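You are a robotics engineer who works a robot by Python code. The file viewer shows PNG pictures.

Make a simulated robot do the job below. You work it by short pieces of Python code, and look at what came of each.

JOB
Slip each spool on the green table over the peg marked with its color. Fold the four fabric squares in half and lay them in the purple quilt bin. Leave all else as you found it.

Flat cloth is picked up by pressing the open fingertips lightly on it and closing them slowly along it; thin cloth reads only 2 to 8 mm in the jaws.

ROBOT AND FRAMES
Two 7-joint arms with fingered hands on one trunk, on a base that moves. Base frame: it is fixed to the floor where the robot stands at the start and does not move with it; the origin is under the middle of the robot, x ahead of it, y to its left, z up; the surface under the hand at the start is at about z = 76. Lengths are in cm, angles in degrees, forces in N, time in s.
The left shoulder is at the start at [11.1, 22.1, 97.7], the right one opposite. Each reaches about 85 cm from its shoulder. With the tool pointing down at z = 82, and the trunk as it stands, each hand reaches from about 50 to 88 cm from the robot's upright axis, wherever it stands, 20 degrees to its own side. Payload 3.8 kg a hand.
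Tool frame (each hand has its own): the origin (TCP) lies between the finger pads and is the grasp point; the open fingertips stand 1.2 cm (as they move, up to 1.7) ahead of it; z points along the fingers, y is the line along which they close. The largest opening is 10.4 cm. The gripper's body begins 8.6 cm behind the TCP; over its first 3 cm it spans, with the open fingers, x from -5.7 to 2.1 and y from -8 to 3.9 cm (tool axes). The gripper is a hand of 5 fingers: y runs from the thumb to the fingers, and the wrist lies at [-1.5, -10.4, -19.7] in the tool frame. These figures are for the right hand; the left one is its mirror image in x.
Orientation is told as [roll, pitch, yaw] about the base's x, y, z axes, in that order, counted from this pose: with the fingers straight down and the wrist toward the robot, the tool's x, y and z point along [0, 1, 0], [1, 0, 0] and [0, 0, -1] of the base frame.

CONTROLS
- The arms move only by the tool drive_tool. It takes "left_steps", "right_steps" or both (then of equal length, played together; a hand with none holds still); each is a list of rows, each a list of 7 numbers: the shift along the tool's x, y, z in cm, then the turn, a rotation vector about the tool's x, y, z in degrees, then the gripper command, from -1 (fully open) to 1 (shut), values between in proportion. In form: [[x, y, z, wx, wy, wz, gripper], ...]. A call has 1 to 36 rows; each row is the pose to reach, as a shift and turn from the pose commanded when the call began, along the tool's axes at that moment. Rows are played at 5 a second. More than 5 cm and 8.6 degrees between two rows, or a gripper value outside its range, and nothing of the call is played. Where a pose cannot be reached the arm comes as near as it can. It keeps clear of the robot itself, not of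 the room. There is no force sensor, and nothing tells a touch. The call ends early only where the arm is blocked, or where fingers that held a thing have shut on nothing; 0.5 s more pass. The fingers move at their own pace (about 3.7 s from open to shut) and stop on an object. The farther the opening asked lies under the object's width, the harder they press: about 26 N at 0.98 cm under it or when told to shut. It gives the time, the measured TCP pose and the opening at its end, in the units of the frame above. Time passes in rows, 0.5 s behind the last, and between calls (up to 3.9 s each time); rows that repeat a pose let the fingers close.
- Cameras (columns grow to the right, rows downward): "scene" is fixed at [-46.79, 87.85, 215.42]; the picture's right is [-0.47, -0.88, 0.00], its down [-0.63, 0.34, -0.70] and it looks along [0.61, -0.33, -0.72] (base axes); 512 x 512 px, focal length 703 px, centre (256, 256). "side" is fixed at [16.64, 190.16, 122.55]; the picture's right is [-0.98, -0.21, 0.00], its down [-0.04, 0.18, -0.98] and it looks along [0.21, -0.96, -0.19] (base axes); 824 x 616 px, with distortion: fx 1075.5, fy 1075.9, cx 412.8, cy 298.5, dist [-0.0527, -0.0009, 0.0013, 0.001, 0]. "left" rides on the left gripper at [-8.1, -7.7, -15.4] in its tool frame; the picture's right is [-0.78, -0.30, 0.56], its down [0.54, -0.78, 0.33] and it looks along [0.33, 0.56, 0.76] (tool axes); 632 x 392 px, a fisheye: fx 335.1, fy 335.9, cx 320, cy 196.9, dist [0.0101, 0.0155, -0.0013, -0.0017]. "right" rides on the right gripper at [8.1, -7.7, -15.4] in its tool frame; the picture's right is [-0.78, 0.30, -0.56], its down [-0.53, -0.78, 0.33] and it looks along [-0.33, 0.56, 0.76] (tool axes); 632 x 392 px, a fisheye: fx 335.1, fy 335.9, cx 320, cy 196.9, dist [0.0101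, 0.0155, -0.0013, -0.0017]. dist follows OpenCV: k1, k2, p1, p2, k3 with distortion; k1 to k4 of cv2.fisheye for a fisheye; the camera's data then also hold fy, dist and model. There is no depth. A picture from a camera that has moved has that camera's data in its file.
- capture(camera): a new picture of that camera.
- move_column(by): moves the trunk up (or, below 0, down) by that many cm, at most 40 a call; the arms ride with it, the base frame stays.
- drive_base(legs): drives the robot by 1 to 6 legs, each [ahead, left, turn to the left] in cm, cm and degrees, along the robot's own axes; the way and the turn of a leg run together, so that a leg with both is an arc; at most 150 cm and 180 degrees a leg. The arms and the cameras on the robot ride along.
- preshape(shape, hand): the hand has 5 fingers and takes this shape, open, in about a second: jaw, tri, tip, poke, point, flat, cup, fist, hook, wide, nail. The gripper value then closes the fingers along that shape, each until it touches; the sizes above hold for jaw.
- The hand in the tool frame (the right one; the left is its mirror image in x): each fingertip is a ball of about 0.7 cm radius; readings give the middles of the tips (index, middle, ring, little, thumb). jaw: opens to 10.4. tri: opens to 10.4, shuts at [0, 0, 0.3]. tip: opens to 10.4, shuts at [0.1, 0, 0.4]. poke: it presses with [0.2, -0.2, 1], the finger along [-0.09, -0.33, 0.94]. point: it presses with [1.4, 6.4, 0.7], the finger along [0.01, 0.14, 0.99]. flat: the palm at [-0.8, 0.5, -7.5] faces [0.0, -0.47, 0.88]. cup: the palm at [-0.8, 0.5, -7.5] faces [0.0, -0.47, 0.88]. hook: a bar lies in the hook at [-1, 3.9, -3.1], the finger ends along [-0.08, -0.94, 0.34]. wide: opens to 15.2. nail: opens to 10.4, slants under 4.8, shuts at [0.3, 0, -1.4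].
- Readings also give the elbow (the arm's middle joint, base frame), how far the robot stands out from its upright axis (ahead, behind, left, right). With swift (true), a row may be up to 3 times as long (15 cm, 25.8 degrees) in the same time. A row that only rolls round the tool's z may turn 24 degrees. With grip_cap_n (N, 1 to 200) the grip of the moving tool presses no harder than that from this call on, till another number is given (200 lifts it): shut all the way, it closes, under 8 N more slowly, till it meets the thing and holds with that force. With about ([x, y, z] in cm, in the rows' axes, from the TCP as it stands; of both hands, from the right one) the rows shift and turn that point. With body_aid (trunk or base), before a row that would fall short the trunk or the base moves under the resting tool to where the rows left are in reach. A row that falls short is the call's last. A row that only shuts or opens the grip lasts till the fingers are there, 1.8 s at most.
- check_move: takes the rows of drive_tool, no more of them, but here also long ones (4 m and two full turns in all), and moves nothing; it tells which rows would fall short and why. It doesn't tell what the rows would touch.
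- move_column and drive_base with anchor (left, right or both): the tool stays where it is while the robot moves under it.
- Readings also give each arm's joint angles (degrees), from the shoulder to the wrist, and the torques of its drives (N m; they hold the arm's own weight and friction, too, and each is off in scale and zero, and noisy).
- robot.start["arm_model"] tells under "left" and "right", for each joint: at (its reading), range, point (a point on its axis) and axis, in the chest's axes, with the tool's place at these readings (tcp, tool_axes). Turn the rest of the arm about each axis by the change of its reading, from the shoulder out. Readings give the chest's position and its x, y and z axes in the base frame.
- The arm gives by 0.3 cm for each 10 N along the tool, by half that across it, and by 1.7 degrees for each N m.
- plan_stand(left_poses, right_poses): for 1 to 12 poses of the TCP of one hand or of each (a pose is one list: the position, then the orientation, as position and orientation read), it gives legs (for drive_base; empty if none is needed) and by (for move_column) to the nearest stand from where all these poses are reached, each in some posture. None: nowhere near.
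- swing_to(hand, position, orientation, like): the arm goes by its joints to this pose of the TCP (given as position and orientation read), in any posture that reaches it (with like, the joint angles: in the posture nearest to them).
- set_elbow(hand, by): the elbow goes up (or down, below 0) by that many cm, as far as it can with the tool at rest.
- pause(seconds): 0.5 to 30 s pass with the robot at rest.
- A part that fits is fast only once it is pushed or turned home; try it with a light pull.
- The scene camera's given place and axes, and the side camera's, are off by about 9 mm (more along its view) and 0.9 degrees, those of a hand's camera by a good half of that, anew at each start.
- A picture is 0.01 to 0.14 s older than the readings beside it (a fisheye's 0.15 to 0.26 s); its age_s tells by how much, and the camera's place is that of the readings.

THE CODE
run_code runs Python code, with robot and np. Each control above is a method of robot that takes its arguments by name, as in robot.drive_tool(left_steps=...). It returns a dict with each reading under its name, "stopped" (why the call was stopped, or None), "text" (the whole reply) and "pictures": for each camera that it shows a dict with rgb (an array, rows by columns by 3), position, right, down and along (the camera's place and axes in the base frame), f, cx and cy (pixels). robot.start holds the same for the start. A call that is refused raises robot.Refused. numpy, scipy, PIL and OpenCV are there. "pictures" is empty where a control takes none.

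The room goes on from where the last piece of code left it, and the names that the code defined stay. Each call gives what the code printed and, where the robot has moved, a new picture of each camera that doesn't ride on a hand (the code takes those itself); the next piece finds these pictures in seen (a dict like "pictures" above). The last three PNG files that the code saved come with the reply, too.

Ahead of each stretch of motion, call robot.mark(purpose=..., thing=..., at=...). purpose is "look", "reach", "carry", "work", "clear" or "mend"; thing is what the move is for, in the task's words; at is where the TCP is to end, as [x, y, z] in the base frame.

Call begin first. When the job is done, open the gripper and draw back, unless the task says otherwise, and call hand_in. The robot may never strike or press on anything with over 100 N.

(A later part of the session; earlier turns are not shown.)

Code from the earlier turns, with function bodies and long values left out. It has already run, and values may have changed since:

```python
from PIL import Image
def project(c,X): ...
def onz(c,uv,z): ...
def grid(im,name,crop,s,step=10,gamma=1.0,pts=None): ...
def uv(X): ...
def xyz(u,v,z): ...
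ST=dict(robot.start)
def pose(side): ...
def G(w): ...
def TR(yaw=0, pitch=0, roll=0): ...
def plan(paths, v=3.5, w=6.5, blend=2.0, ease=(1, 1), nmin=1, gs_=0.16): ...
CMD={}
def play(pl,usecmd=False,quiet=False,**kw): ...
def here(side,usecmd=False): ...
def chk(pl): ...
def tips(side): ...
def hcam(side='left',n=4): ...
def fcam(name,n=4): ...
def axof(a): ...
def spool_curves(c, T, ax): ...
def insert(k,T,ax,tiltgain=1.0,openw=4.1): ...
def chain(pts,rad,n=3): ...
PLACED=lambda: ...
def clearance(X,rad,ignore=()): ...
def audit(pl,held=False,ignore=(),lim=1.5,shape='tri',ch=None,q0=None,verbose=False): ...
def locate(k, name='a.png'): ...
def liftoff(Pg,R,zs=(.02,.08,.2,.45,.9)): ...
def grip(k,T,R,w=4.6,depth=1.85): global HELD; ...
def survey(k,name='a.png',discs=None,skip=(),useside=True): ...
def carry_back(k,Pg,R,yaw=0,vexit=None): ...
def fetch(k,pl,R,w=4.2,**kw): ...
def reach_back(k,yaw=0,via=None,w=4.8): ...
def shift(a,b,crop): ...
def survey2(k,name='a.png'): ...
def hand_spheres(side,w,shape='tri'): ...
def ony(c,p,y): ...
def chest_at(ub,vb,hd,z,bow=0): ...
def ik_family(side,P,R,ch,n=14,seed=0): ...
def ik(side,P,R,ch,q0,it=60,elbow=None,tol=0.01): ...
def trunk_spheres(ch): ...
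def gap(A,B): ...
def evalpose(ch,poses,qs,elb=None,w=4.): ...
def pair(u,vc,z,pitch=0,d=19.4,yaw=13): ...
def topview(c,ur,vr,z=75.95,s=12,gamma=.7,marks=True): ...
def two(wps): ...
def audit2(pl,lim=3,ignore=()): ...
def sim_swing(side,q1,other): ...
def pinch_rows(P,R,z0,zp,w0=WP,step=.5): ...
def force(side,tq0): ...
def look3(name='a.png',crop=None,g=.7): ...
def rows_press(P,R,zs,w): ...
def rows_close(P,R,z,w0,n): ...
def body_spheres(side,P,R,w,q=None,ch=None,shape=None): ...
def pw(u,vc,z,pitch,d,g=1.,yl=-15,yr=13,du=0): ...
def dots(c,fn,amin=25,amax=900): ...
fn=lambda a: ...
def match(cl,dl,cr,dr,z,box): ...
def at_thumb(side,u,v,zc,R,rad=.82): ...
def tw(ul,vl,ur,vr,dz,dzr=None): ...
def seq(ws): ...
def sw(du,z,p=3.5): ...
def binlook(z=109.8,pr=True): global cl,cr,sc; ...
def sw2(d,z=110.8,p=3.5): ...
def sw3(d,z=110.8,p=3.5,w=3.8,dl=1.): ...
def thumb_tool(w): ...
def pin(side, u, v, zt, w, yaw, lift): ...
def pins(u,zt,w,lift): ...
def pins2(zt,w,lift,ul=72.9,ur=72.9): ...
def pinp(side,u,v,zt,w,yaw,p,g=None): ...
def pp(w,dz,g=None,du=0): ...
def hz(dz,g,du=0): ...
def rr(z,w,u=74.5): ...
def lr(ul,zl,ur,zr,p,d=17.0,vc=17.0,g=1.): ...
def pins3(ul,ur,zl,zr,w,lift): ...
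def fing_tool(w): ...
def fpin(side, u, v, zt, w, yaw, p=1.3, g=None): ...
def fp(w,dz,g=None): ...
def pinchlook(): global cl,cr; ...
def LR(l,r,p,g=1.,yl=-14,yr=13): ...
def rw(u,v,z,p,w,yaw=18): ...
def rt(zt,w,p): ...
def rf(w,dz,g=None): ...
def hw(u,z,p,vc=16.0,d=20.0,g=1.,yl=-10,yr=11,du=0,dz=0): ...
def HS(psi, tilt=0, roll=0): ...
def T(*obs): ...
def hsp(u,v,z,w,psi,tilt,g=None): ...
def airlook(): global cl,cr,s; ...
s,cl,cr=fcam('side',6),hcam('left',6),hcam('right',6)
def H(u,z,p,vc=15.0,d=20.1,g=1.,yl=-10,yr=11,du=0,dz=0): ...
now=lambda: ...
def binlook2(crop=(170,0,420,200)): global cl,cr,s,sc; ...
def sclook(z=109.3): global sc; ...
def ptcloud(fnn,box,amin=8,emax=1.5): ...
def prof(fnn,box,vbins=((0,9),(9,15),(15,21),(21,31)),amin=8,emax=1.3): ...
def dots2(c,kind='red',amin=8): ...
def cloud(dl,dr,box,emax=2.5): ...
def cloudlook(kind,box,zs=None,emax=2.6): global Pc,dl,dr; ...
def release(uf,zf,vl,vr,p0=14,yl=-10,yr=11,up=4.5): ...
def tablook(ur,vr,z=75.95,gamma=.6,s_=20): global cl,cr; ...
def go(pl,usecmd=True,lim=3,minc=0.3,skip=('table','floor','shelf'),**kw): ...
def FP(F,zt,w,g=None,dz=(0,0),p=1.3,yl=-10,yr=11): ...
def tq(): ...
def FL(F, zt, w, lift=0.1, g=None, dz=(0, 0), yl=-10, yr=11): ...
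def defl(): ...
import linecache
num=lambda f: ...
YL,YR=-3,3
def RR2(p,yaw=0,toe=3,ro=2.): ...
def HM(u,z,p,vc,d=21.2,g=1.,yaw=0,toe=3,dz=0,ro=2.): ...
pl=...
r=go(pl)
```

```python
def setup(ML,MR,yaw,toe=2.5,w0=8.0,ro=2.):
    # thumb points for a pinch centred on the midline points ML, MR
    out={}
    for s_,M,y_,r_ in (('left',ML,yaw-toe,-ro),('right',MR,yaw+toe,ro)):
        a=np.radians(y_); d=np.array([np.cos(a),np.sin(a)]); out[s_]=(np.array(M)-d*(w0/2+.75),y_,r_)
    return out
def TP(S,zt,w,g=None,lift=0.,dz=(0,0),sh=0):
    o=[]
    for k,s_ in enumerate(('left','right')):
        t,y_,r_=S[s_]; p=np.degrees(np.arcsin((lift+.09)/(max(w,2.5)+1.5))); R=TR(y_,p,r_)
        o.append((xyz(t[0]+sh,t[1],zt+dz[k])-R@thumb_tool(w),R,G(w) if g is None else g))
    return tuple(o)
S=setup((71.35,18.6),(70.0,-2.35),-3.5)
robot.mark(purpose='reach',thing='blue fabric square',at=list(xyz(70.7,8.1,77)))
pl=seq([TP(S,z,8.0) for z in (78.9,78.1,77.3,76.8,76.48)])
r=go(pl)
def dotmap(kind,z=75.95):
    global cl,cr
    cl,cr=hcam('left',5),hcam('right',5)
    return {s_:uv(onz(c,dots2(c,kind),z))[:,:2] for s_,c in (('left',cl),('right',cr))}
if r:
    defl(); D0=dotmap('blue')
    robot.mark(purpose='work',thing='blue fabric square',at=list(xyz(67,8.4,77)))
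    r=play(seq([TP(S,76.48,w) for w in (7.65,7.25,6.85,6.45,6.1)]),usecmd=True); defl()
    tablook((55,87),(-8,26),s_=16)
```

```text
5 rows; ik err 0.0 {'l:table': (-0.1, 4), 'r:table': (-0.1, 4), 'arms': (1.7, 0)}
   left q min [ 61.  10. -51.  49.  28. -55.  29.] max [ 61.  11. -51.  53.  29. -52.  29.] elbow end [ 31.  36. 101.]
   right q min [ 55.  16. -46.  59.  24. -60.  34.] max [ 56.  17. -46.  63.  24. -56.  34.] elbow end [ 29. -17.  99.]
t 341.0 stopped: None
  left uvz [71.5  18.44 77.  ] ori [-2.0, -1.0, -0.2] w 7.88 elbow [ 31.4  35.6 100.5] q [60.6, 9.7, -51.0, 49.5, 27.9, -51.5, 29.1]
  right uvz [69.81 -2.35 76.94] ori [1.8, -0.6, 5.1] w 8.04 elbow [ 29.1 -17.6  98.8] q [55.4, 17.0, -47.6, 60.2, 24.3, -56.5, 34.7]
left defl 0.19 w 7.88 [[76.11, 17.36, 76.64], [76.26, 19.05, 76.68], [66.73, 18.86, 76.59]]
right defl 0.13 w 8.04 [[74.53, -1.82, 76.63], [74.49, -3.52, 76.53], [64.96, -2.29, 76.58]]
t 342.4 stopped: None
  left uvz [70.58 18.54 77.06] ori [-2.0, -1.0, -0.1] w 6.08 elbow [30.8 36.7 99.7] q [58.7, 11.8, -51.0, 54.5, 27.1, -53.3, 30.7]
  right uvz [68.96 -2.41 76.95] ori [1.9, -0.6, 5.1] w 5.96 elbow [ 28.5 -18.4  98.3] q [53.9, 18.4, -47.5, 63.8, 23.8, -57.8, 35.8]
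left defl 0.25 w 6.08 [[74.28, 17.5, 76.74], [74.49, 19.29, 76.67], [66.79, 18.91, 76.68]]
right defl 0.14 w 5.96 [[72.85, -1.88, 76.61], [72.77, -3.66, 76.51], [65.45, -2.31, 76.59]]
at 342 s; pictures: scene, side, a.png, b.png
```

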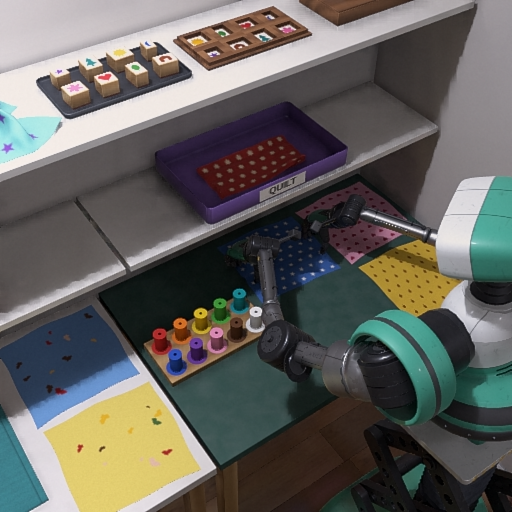

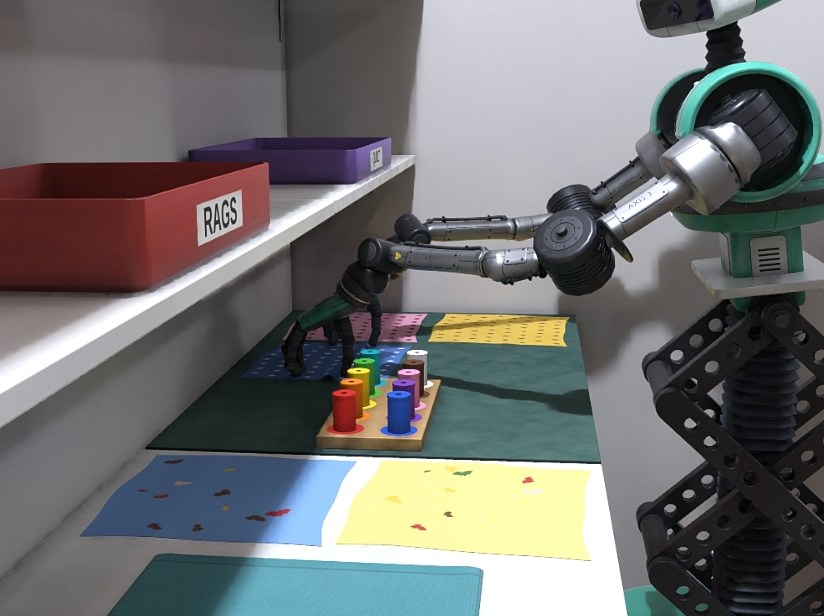

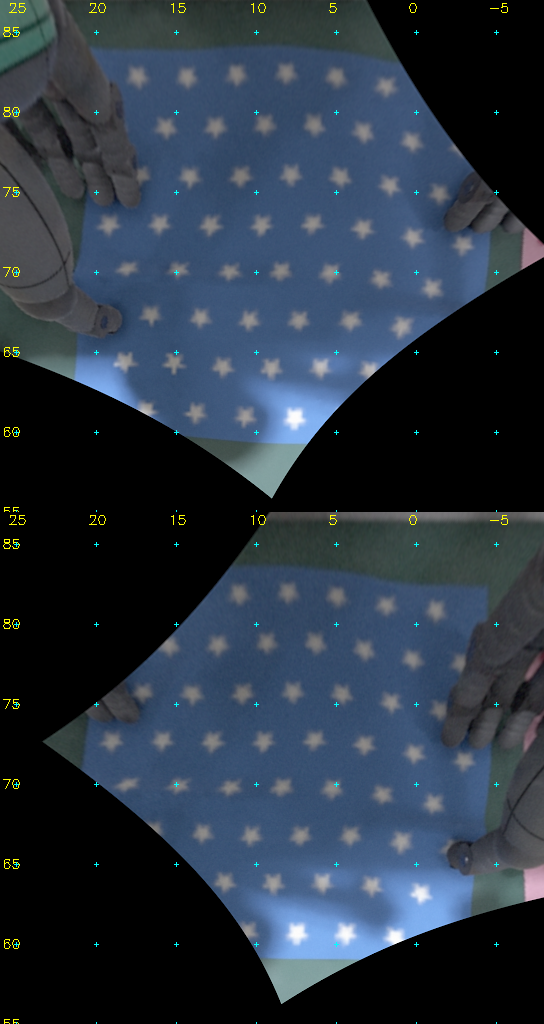

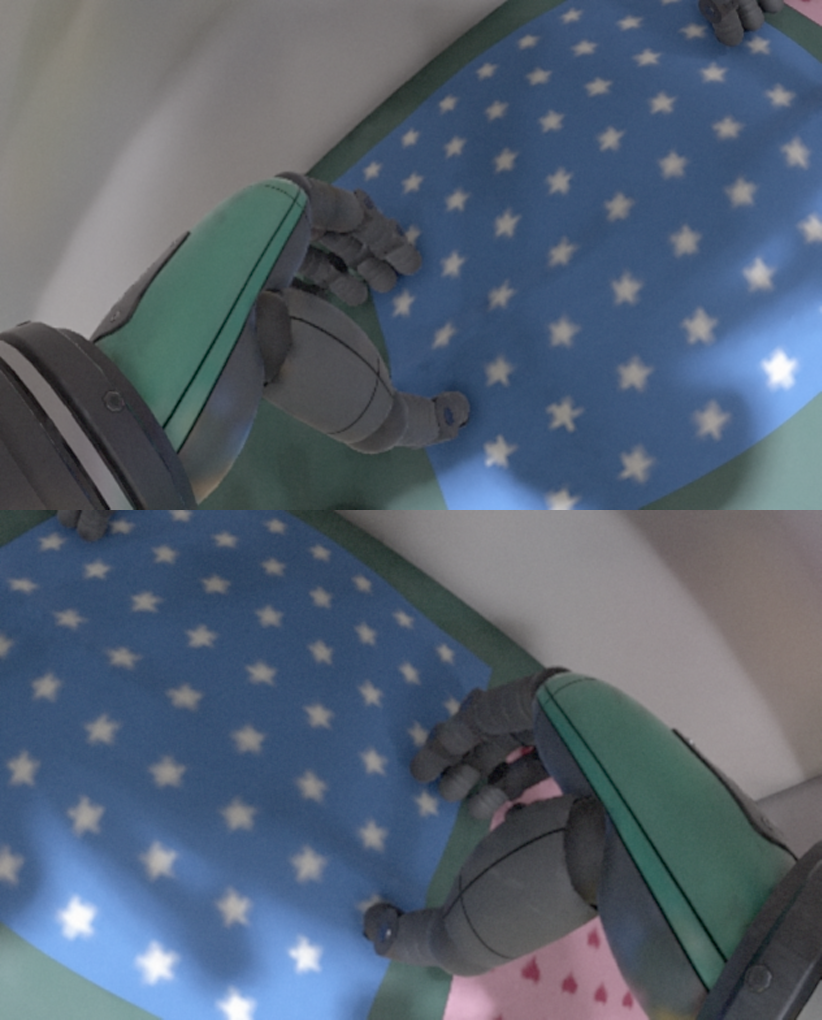

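```python
D1=dotmap('blue')
for s_ in ('left','right'):
    A,B=D0[s_],D1[s_]; vv=(13,21) if s_=='left' else (-5,3)
    for a in A[np.argsort(A[:,0])]:
        if vv[0]<a[1]<vv[1] and 57<a[0]<85:
            d=B-a; j=np.linalg.norm(d,axis=1).argmin()
            if np.linalg.norm(d[j])<1.5: print(s_,a.round(1),d[j].round(2))
s=fcam('side',10)
top=np.hstack([grid(cl['rgb'],None,(230,140,410,350),4,gamma=.5,step=0),grid(cr['rgb'],None,(230,140,410,350),4,gamma=.5,step=0)])
Image.fromarray(top).save('a.png')
grid(s['rgb'],'b.png',(240,325,400,390),9,gamma=.5,step=10,pts=project(s,np.vstack([tips('left')[[0,1,4]],tips('right')[[0,1,4]]])))
Image.fromarray(np.hstack([grid(cr['rgb'],None,(10,0,130,70),6,gamma=.5,step=0),grid(cl['rgb'],None,(510,0,630,70),6,gamma=.5,step=0)])).save('c.png')
```

```text
left [60.6 13.7] [0.61 0.07]
left [63.6 18.3] [ 0.85 -0.13]
left [63.6 15.2] [ 0.76 -0.1 ]
left [66.5 13.5] [ 0.64 -0.09]
left [66.7 16.7] [ 0.67 -0.09]
left [66.8 19.2] [ 0.11 -0.03]
left [69.7 14.9] [ 0.45 -0.02]
left [69.7 18. ] [0.46 0.  ]
left [72.8 16.1] [ 0.17 -0.03]
left [72.8 19.2] [ 0.1  -0.05]
left [75.8 14.1] [ 0.11 -0.01]
left [76.4 17.5] [-0.35 -0.5 ]
left [78.9 15.6] [ 0.07 -0.01]
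left [82.1 14.3] [ 0.07 -0.02]
left [82.1 17.4] [0.08 0.01]
left [82.5 18.6] [-0.93  0.23]
right [62.3 -0.3] [ 0.87 -0.03]
right [62.9  2.8] [ 0.76 -0.02]
right [65.  -2.3] [ 0.66 -0.22]
right [65.6  1. ] [ 0.74 -0.08]
right [65.9 -3. ] [-0.27  0.49]
right [68.4 -1.1] [ 0.33 -0.03]
right [69.   2.1] [ 0.34 -0.02]
right [71.3 -3. ] [ 0.17 -0.04]
right [71.7  0.1] [ 0.18 -0.04]
right [74.3 -3.8] [-1.45 -0.26]
right [74.6 -1.8] [-0.98 -0.23]
right [75.   1.6] [ 0.08 -0.05]
right [77.7  0.3] [ 0.03 -0.05]
right [80.8 -1.2] [ 0.02 -0.04]
right [81.1  1.9] [ 0.04 -0.05]
at 342 s; pictures: a.png, b.png, c.png
```

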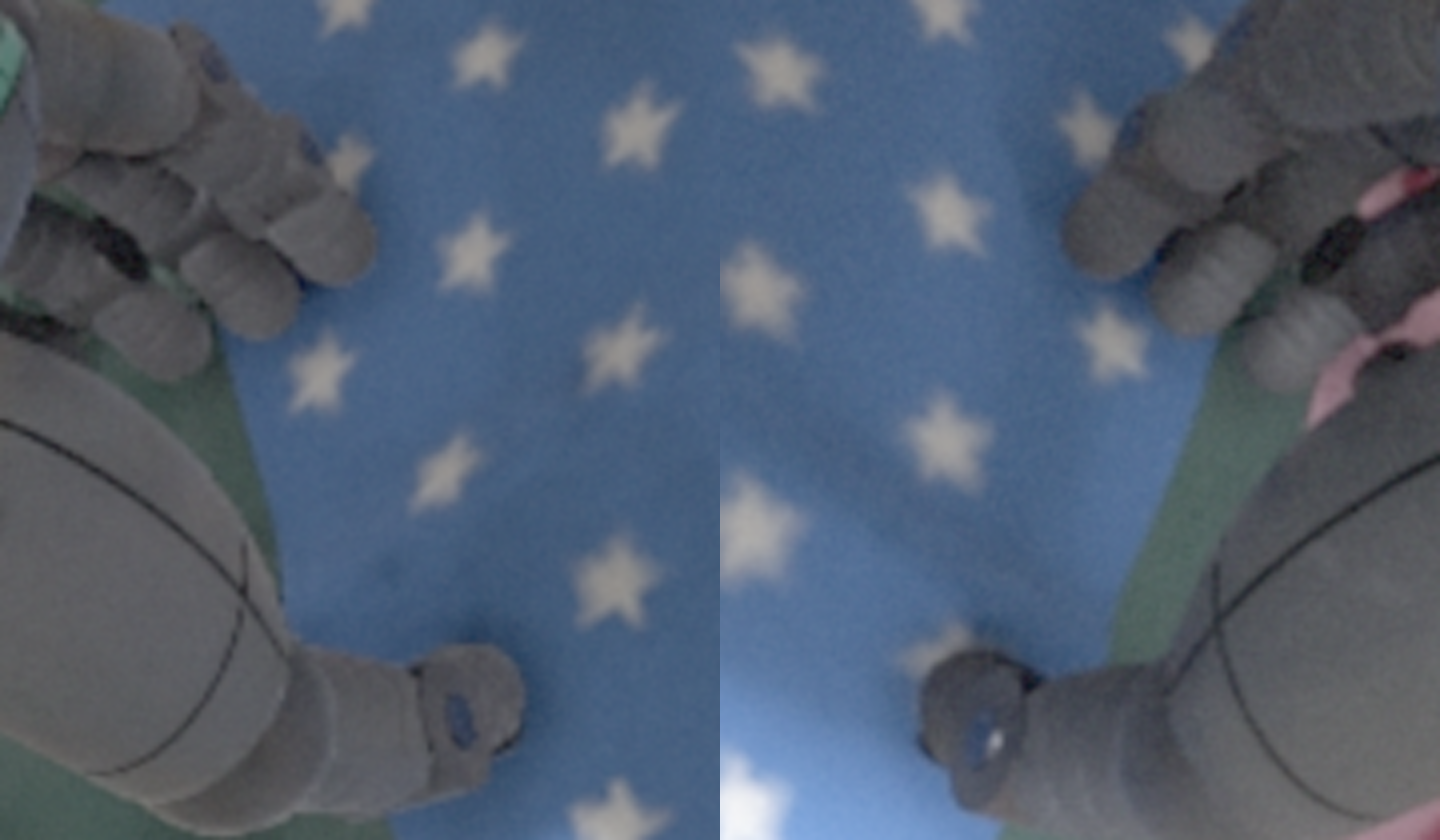

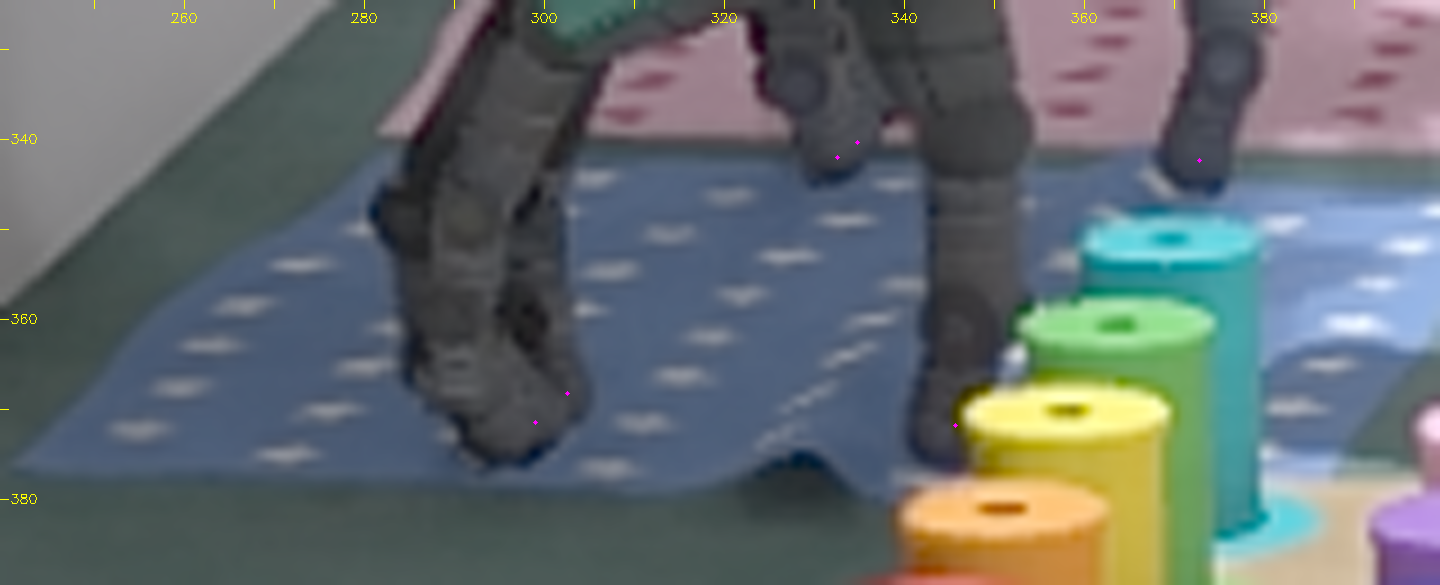

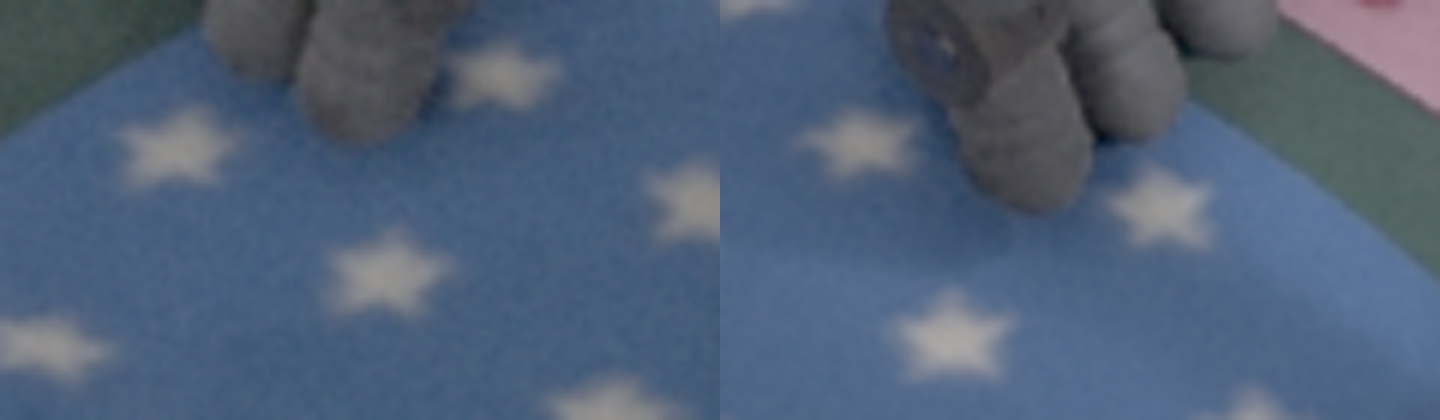

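```python
def FQ(S,zt,w,g=None,lift=0.,dz=(0,0),sh=(0,0),p=None):
    # finger balls stay over the points of S; thumb ball at height zt
    o=[]
    for k,s_ in enumerate(('left','right')):
        t,y_,r_=S[s_]; p_=np.degrees(np.arcsin((lift+.09)/(max(w,2.5)+1.5))) if p is None else p; R=TR(y_,p_,r_)
        P=xyz(t[0]+sh[k],t[1],0)-R@fing_tool(w); P[2]=zt+dz[k]-(R@thumb_tool(w))[2]
        o.append((P,R,G(w) if g is None else g))
    return tuple(o)
def fingpts(ML,MR,yaw,half,toe=2.5,ro=2.):
    out={}
    for s_,M,y_,r_,h in (('left',ML,yaw-toe,-ro,half[0]),('right',MR,yaw+toe,ro,half[1])):
        a=np.radians(y_); out[s_]=(np.array(M)+h*np.array([np.cos(a),np.sin(a)]),y_,r_)
    return out
S2=fingpts((71.35,18.6),(70.0,-2.35),-3.5,(5.2,5.3))
tst=seq([FQ(S2,76.5,w) for w in np.arange(8.3,1.2,-.4)]); audit2(tst,3)
for k in tst: tst[k]=[here(k,True)]+tst[k]
print(chk(tst)[:300])
```

```text
18 rows; ik err 0.0 {'l:table': (-0.1, 0), 'r:table': (-0.1, 0), 'arms': (1.4, 15)}
   left q min [ 61.  -2. -51.  20.  28. -51.  18.] max [ 71.   9. -49.  48.  34. -40.  28.] elbow end [ 34.  29. 105.]
   right q min [ 56.   9. -47.  41.  25. -55.  28.] max [ 63.  16. -47.  57.  27. -49.  34.] elbow end [ 32. -14. 102.]
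every row is in reach
at 342 s; pictures: scene, side
```

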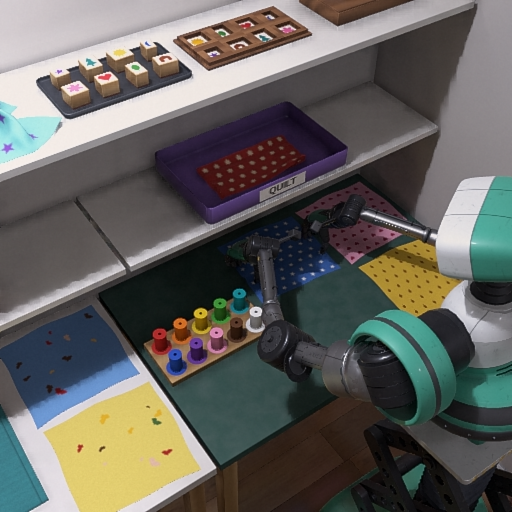

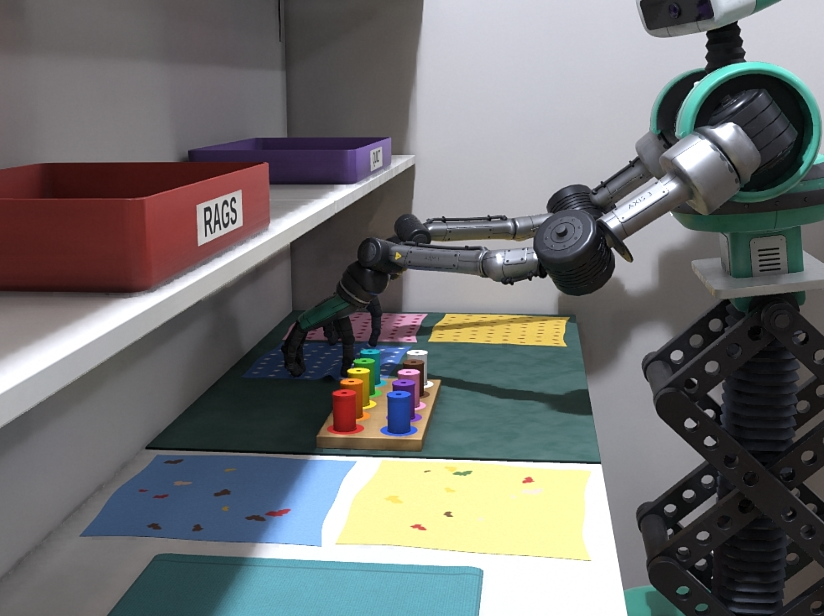

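```python
robot.mark(purpose='work',thing='blue fabric square',at=list(xyz(75,8,77)))
rows=[FQ(S2,76.5,6.1,lift=l,sh=(-2.15*(1-t),-2.5*(1-t))) for t,l in ((.12,.15),(.35,.2),(.6,.2),(.85,.15),(1,.05))]+[FQ(S2,76.5,w) for w in (5.75,5.35,5.0)]
r=go(seq(rows))
if r:
    defl(); tablook((55,87),(-8,26),s_=20)
    s=fcam('side',6); grid(s['rgb'],'c.png',(240,325,400,390),9,gamma=.5,step=10)
```

```text
8 rows; ik err 0.0 {'l:table': (-0.1, 5), 'r:table': (-0.1, 5), 'arms': (1.5, 7)}
   left q min [ 59.   5. -51.  38.  26. -52.  25.] max [ 65.  11. -50.  54.  30. -47.  31.] elbow end [ 33.  33. 102.]
   right q min [ 54.  13. -48.  50.  23. -56.  31.] max [ 59.  18. -47.  63.  26. -53.  36.] elbow end [ 31. -16. 100.]
time_s: 344.7
left_position: [71.09, 25.78, 77.12]
left_orientation: [-2.0, -0.9, -0.2]
left_grip_width: 4.68
left_shape: jaw
left_fingertips: [[-0.64, 3.15, 0.43], [1.11, 3.16, 0.34], [2.82, 3.21, 0.09], [4.28, 3.35, -1.32], [-0.01, -3.04, 0.31]]
left_joint angles: [64.7, 4.8, -50.1, 38.2, 29.8, -47.8, 24.7]
left_joint torques: [22.53, -0.4, 2.25, 6.45, -0.06, 0.44, 0.02]
left_elbow: [29.0, 36.4, 102.19]
right_position: [71.75, 5.07, 76.98]
right_orientation: [1.9, -0.6, 4.7]
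right_grip_width: 4.87
right_shape: jaw
right_fingertips: [[0.63, 3.22, 0.46], [-1.07, 3.21, 0.41], [-2.73, 3.33, 0.09
t 344.7 stopped: stopped in row 8 (left hand): the held thing left the tool; the commanded pose is now the measured one
  left uvz [73.4  18.21 77.12] ori [-2.0, -0.9, -0.2] w 4.68 elbow [ 32.6  33.2 102.2] q [64.7, 4.8, -50.1, 38.2, 29.8, -47.8, 24.7]
  right uvz [71.89 -2.46 76.98] ori [1.9, -0.6, 4.7] w 4.87 elbow [ 30.5 -15.8 100.1] q [59.0, 13.2, -47.1, 51.1, 25.2, -53.6, 31.8]
left defl 0.29 w 4.68 [[76.46, 17.22, 76.76], [76.66, 18.96, 76.79], [70.38, 18.51, 76.76]]
right defl 0.15 w 4.87 [[75.13, -1.89, 76.57], [75.08, -3.59, 76.57], [68.76, -2.36, 76.68]]
at 345 s; pictures: scene, side, a.png, b.png, c.png
```

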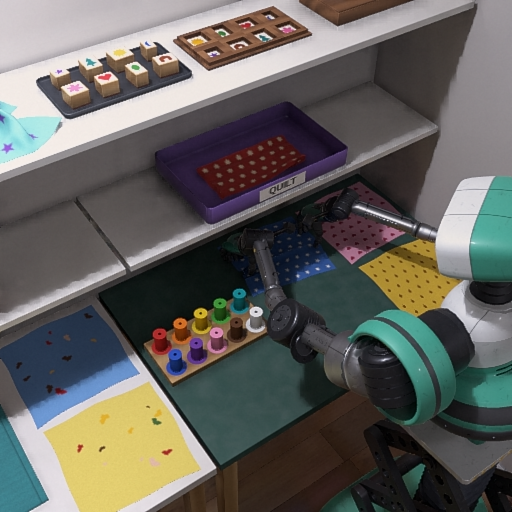

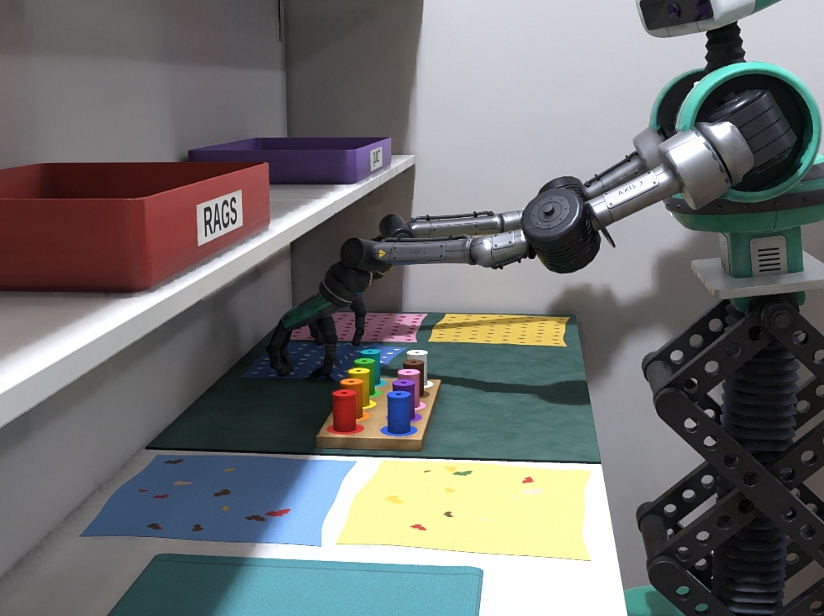

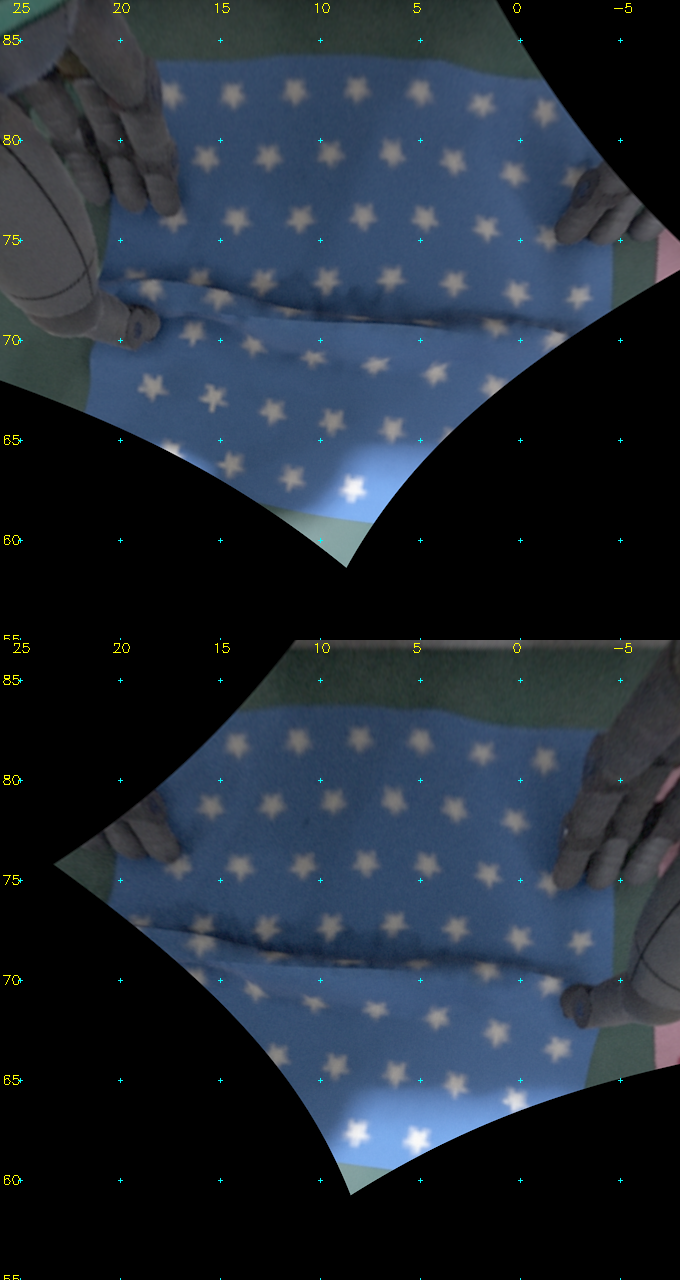

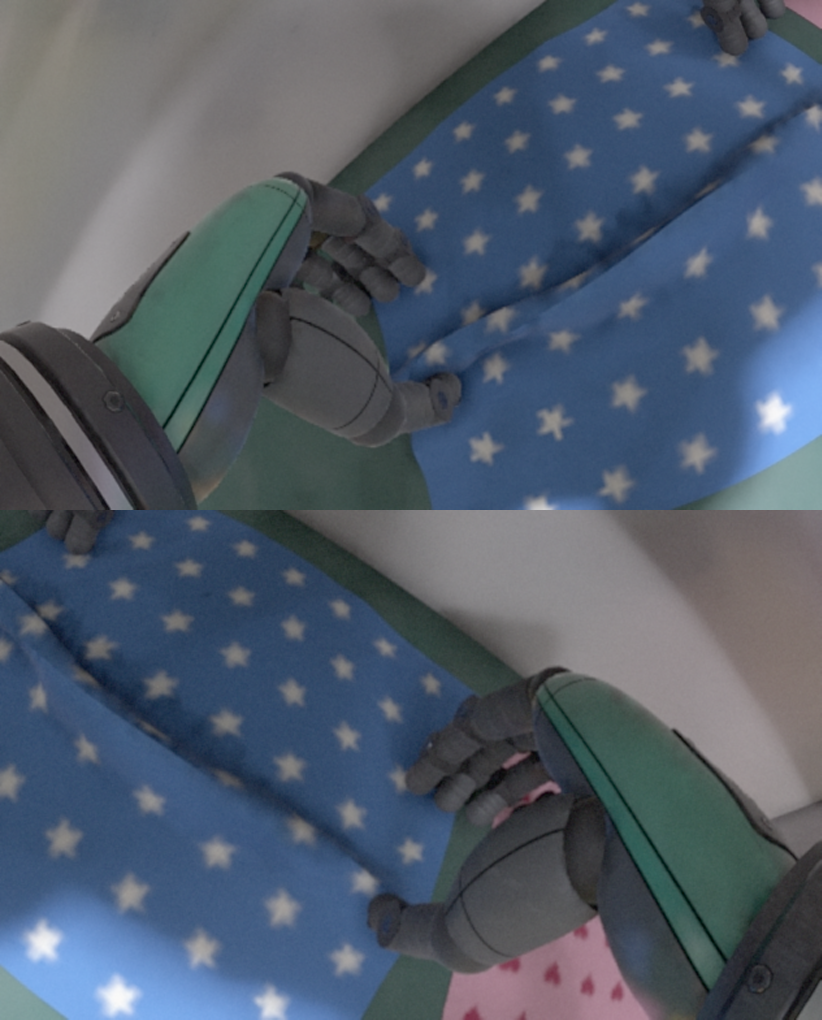

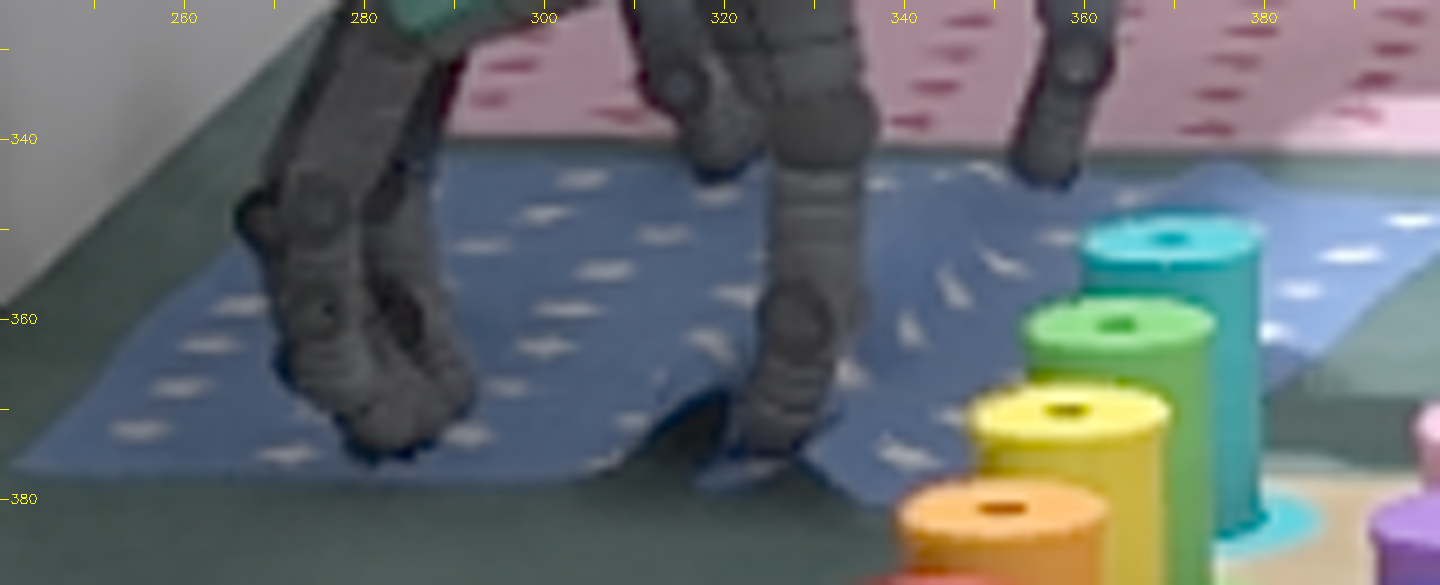

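```python
robot.mark(purpose='mend',thing='blue fabric square',at=list(xyz(72,-2.2,77)))
S2['right']=(S2['right'][0]+np.array([0,.25]),-1.,2.5)
CMD['right']=pose('right')
rows=[FQ(S2,z,w)[1] for z,w in ((77.2,4.87),(77.9,5.4),(78.1,6.0),(78.1,6.6),(77.9,7.15),(77.3,7.2),(76.75,7.2),(76.33,7.2))]
r=go({'right':rows})
if r:
    defl(); D0=dotmap('blue')
    r=play({'right':[FQ(S2,76.33,w)[1] for w in (6.85,6.45,6.05,5.65,5.25,4.85)]},usecmd=True); defl()
    tablook((55,87),(-8,26),s_=20)
    s=fcam('side',6); grid(s['rgb'],'c.png',(240,325,400,390),9,gamma=.5,step=10)
```

```text
8 rows; ik err 0.0 {'r:table': (-0.3, 7), 'arms': (1.3, 0)}
   right q min [ 57.  13. -47.  51.  25. -57.  31.] max [ 59.  15. -47.  57.  26. -53.  33.] elbow end [ 30. -16.  99.]
t 347.0 stopped: None
  right uvz [71.02 -2.15 76.93] ori [2.6, -0.8, 5.2] w 7.17 elbow [ 29.8 -16.5  99.3] q [57.0, 14.6, -46.6, 55.1, 24.9, -54.3, 32.5]
left defl 0.31 w 5.03 [[76.45, 17.24, 76.78], [76.64, 18.99, 76.81], [70.1, 18.61, 76.93]]
right defl 0.27 w 7.17 [[75.31, -1.59, 76.74], [75.33, -3.27, 76.57], [66.56, -2.15, 76.59]]
t 348.6 stopped: None
  right uvz [72.22 -2.08 76.93] ori [2.6, -0.8, 5.2] w 4.68 elbow [ 30.6 -15.4 100.2] q [59.3, 12.3, -46.4, 49.4, 25.7, -52.3, 30.5]
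left defl 0.29 w 5.03 [[76.46, 17.23, 76.76], [76.66, 18.97, 76.79], [70.12, 18.6, 76.91]]
right defl 0.27 w 4.68 [[75.32, -1.51, 76.6], [75.35, -3.22, 76.56], [69.1, -2.0, 76.56]]
at 349 s; pictures: scene, side, a.png, b.png, c.png
```

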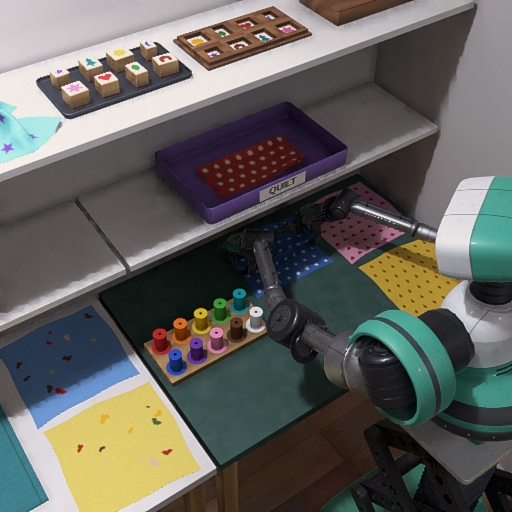

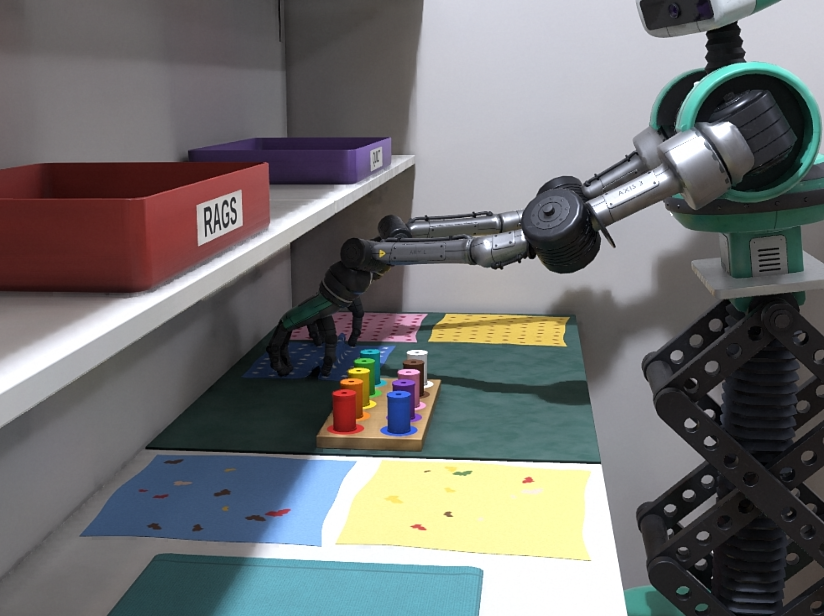

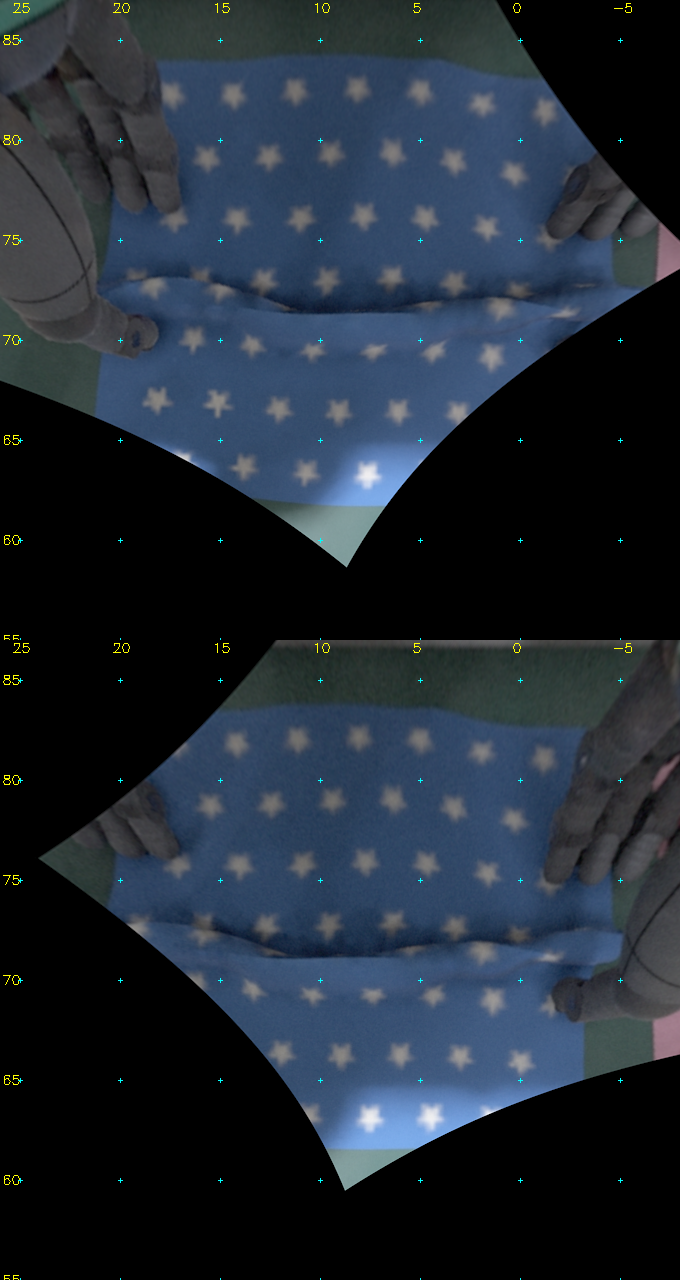

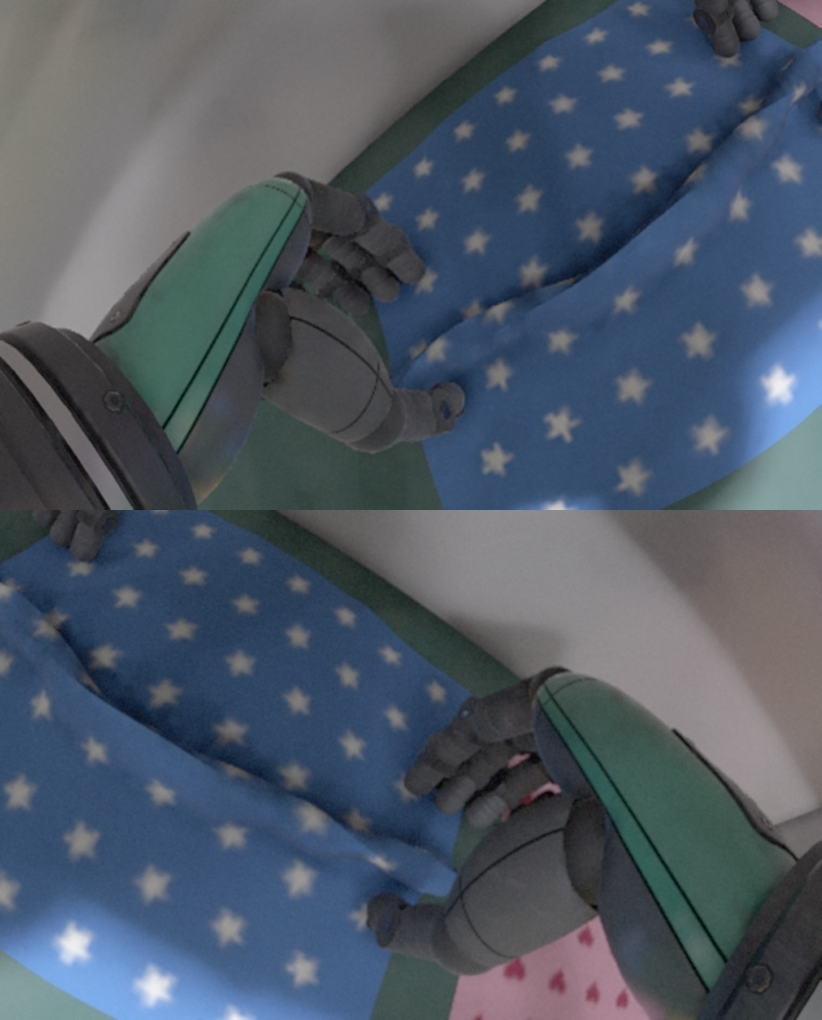

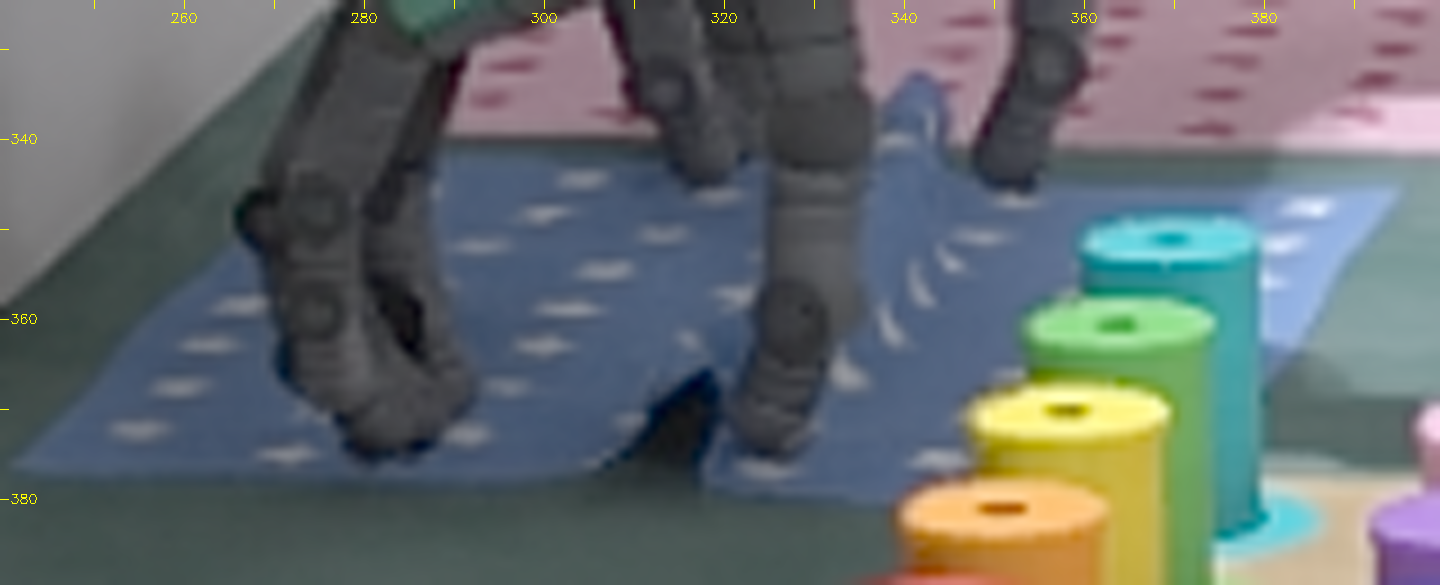

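```python
robot.mark(purpose='work',thing='blue fabric square',at=list(xyz(74.5,8,77)))
DZ=(.12,-.05)
ws=np.linspace(4.9,2.0,8)[1:]
rows=[FQ(S2,76.4,w,lift=.04,dz=DZ,sh=(-.6*min(1,(i+1)/4),)*2) for i,w in enumerate(ws)]
r=go(seq(rows))
if r:
    defl(); tablook((55,87),(-8,26),s_=20)
    s=fcam('side',6); grid(s['rgb'],'c.png',(240,325,400,390),9,gamma=.5,step=10)
```

```text
7 rows; ik err 0.0 {'l:table': (-0.0, 6), 'r:table': (-0.2, 6), 'arms': (1.3, 6)}
   left q min [ 64.   3. -50.  33.  29. -47.  23.] max [ 66.   5. -50.  38.  30. -45.  25.] elbow end [ 33.  32. 103.]
   right q min [ 59.  11. -47.  46.  25. -52.  30.] max [ 60.  12. -47.  50.  25. -50.  31.] elbow end [ 31. -15. 100.]
t 350.5 stopped: None
  left uvz [74.27 18.01 77.09] ori [-2.0, -2.0, -0.1] w 2.49 elbow [ 32.9  32.1 102.9] q [66.2, 2.8, -49.8, 33.4, 29.9, -44.9, 23.5]
  right uvz [73.   -2.19 76.75] ori [2.7, -1.9, 5.2] w 1.83 elbow [ 30.9 -14.8 100.5] q [60.1, 11.2, -46.3, 46.6, 25.4, -49.9, 29.9]
left defl 0.23 w 2.49 [[76.03, 17.18, 76.81], [76.13, 18.86, 76.7], [72.49, 18.24, 76.81]]
right defl 0.06 w 1.83 [[74.06, -1.56, 76.62], [74.8, -3.32, 76.39], [72.48, -2.05, 76.72]]
at 351 s; pictures: scene, side, a.png, b.png, c.png
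```

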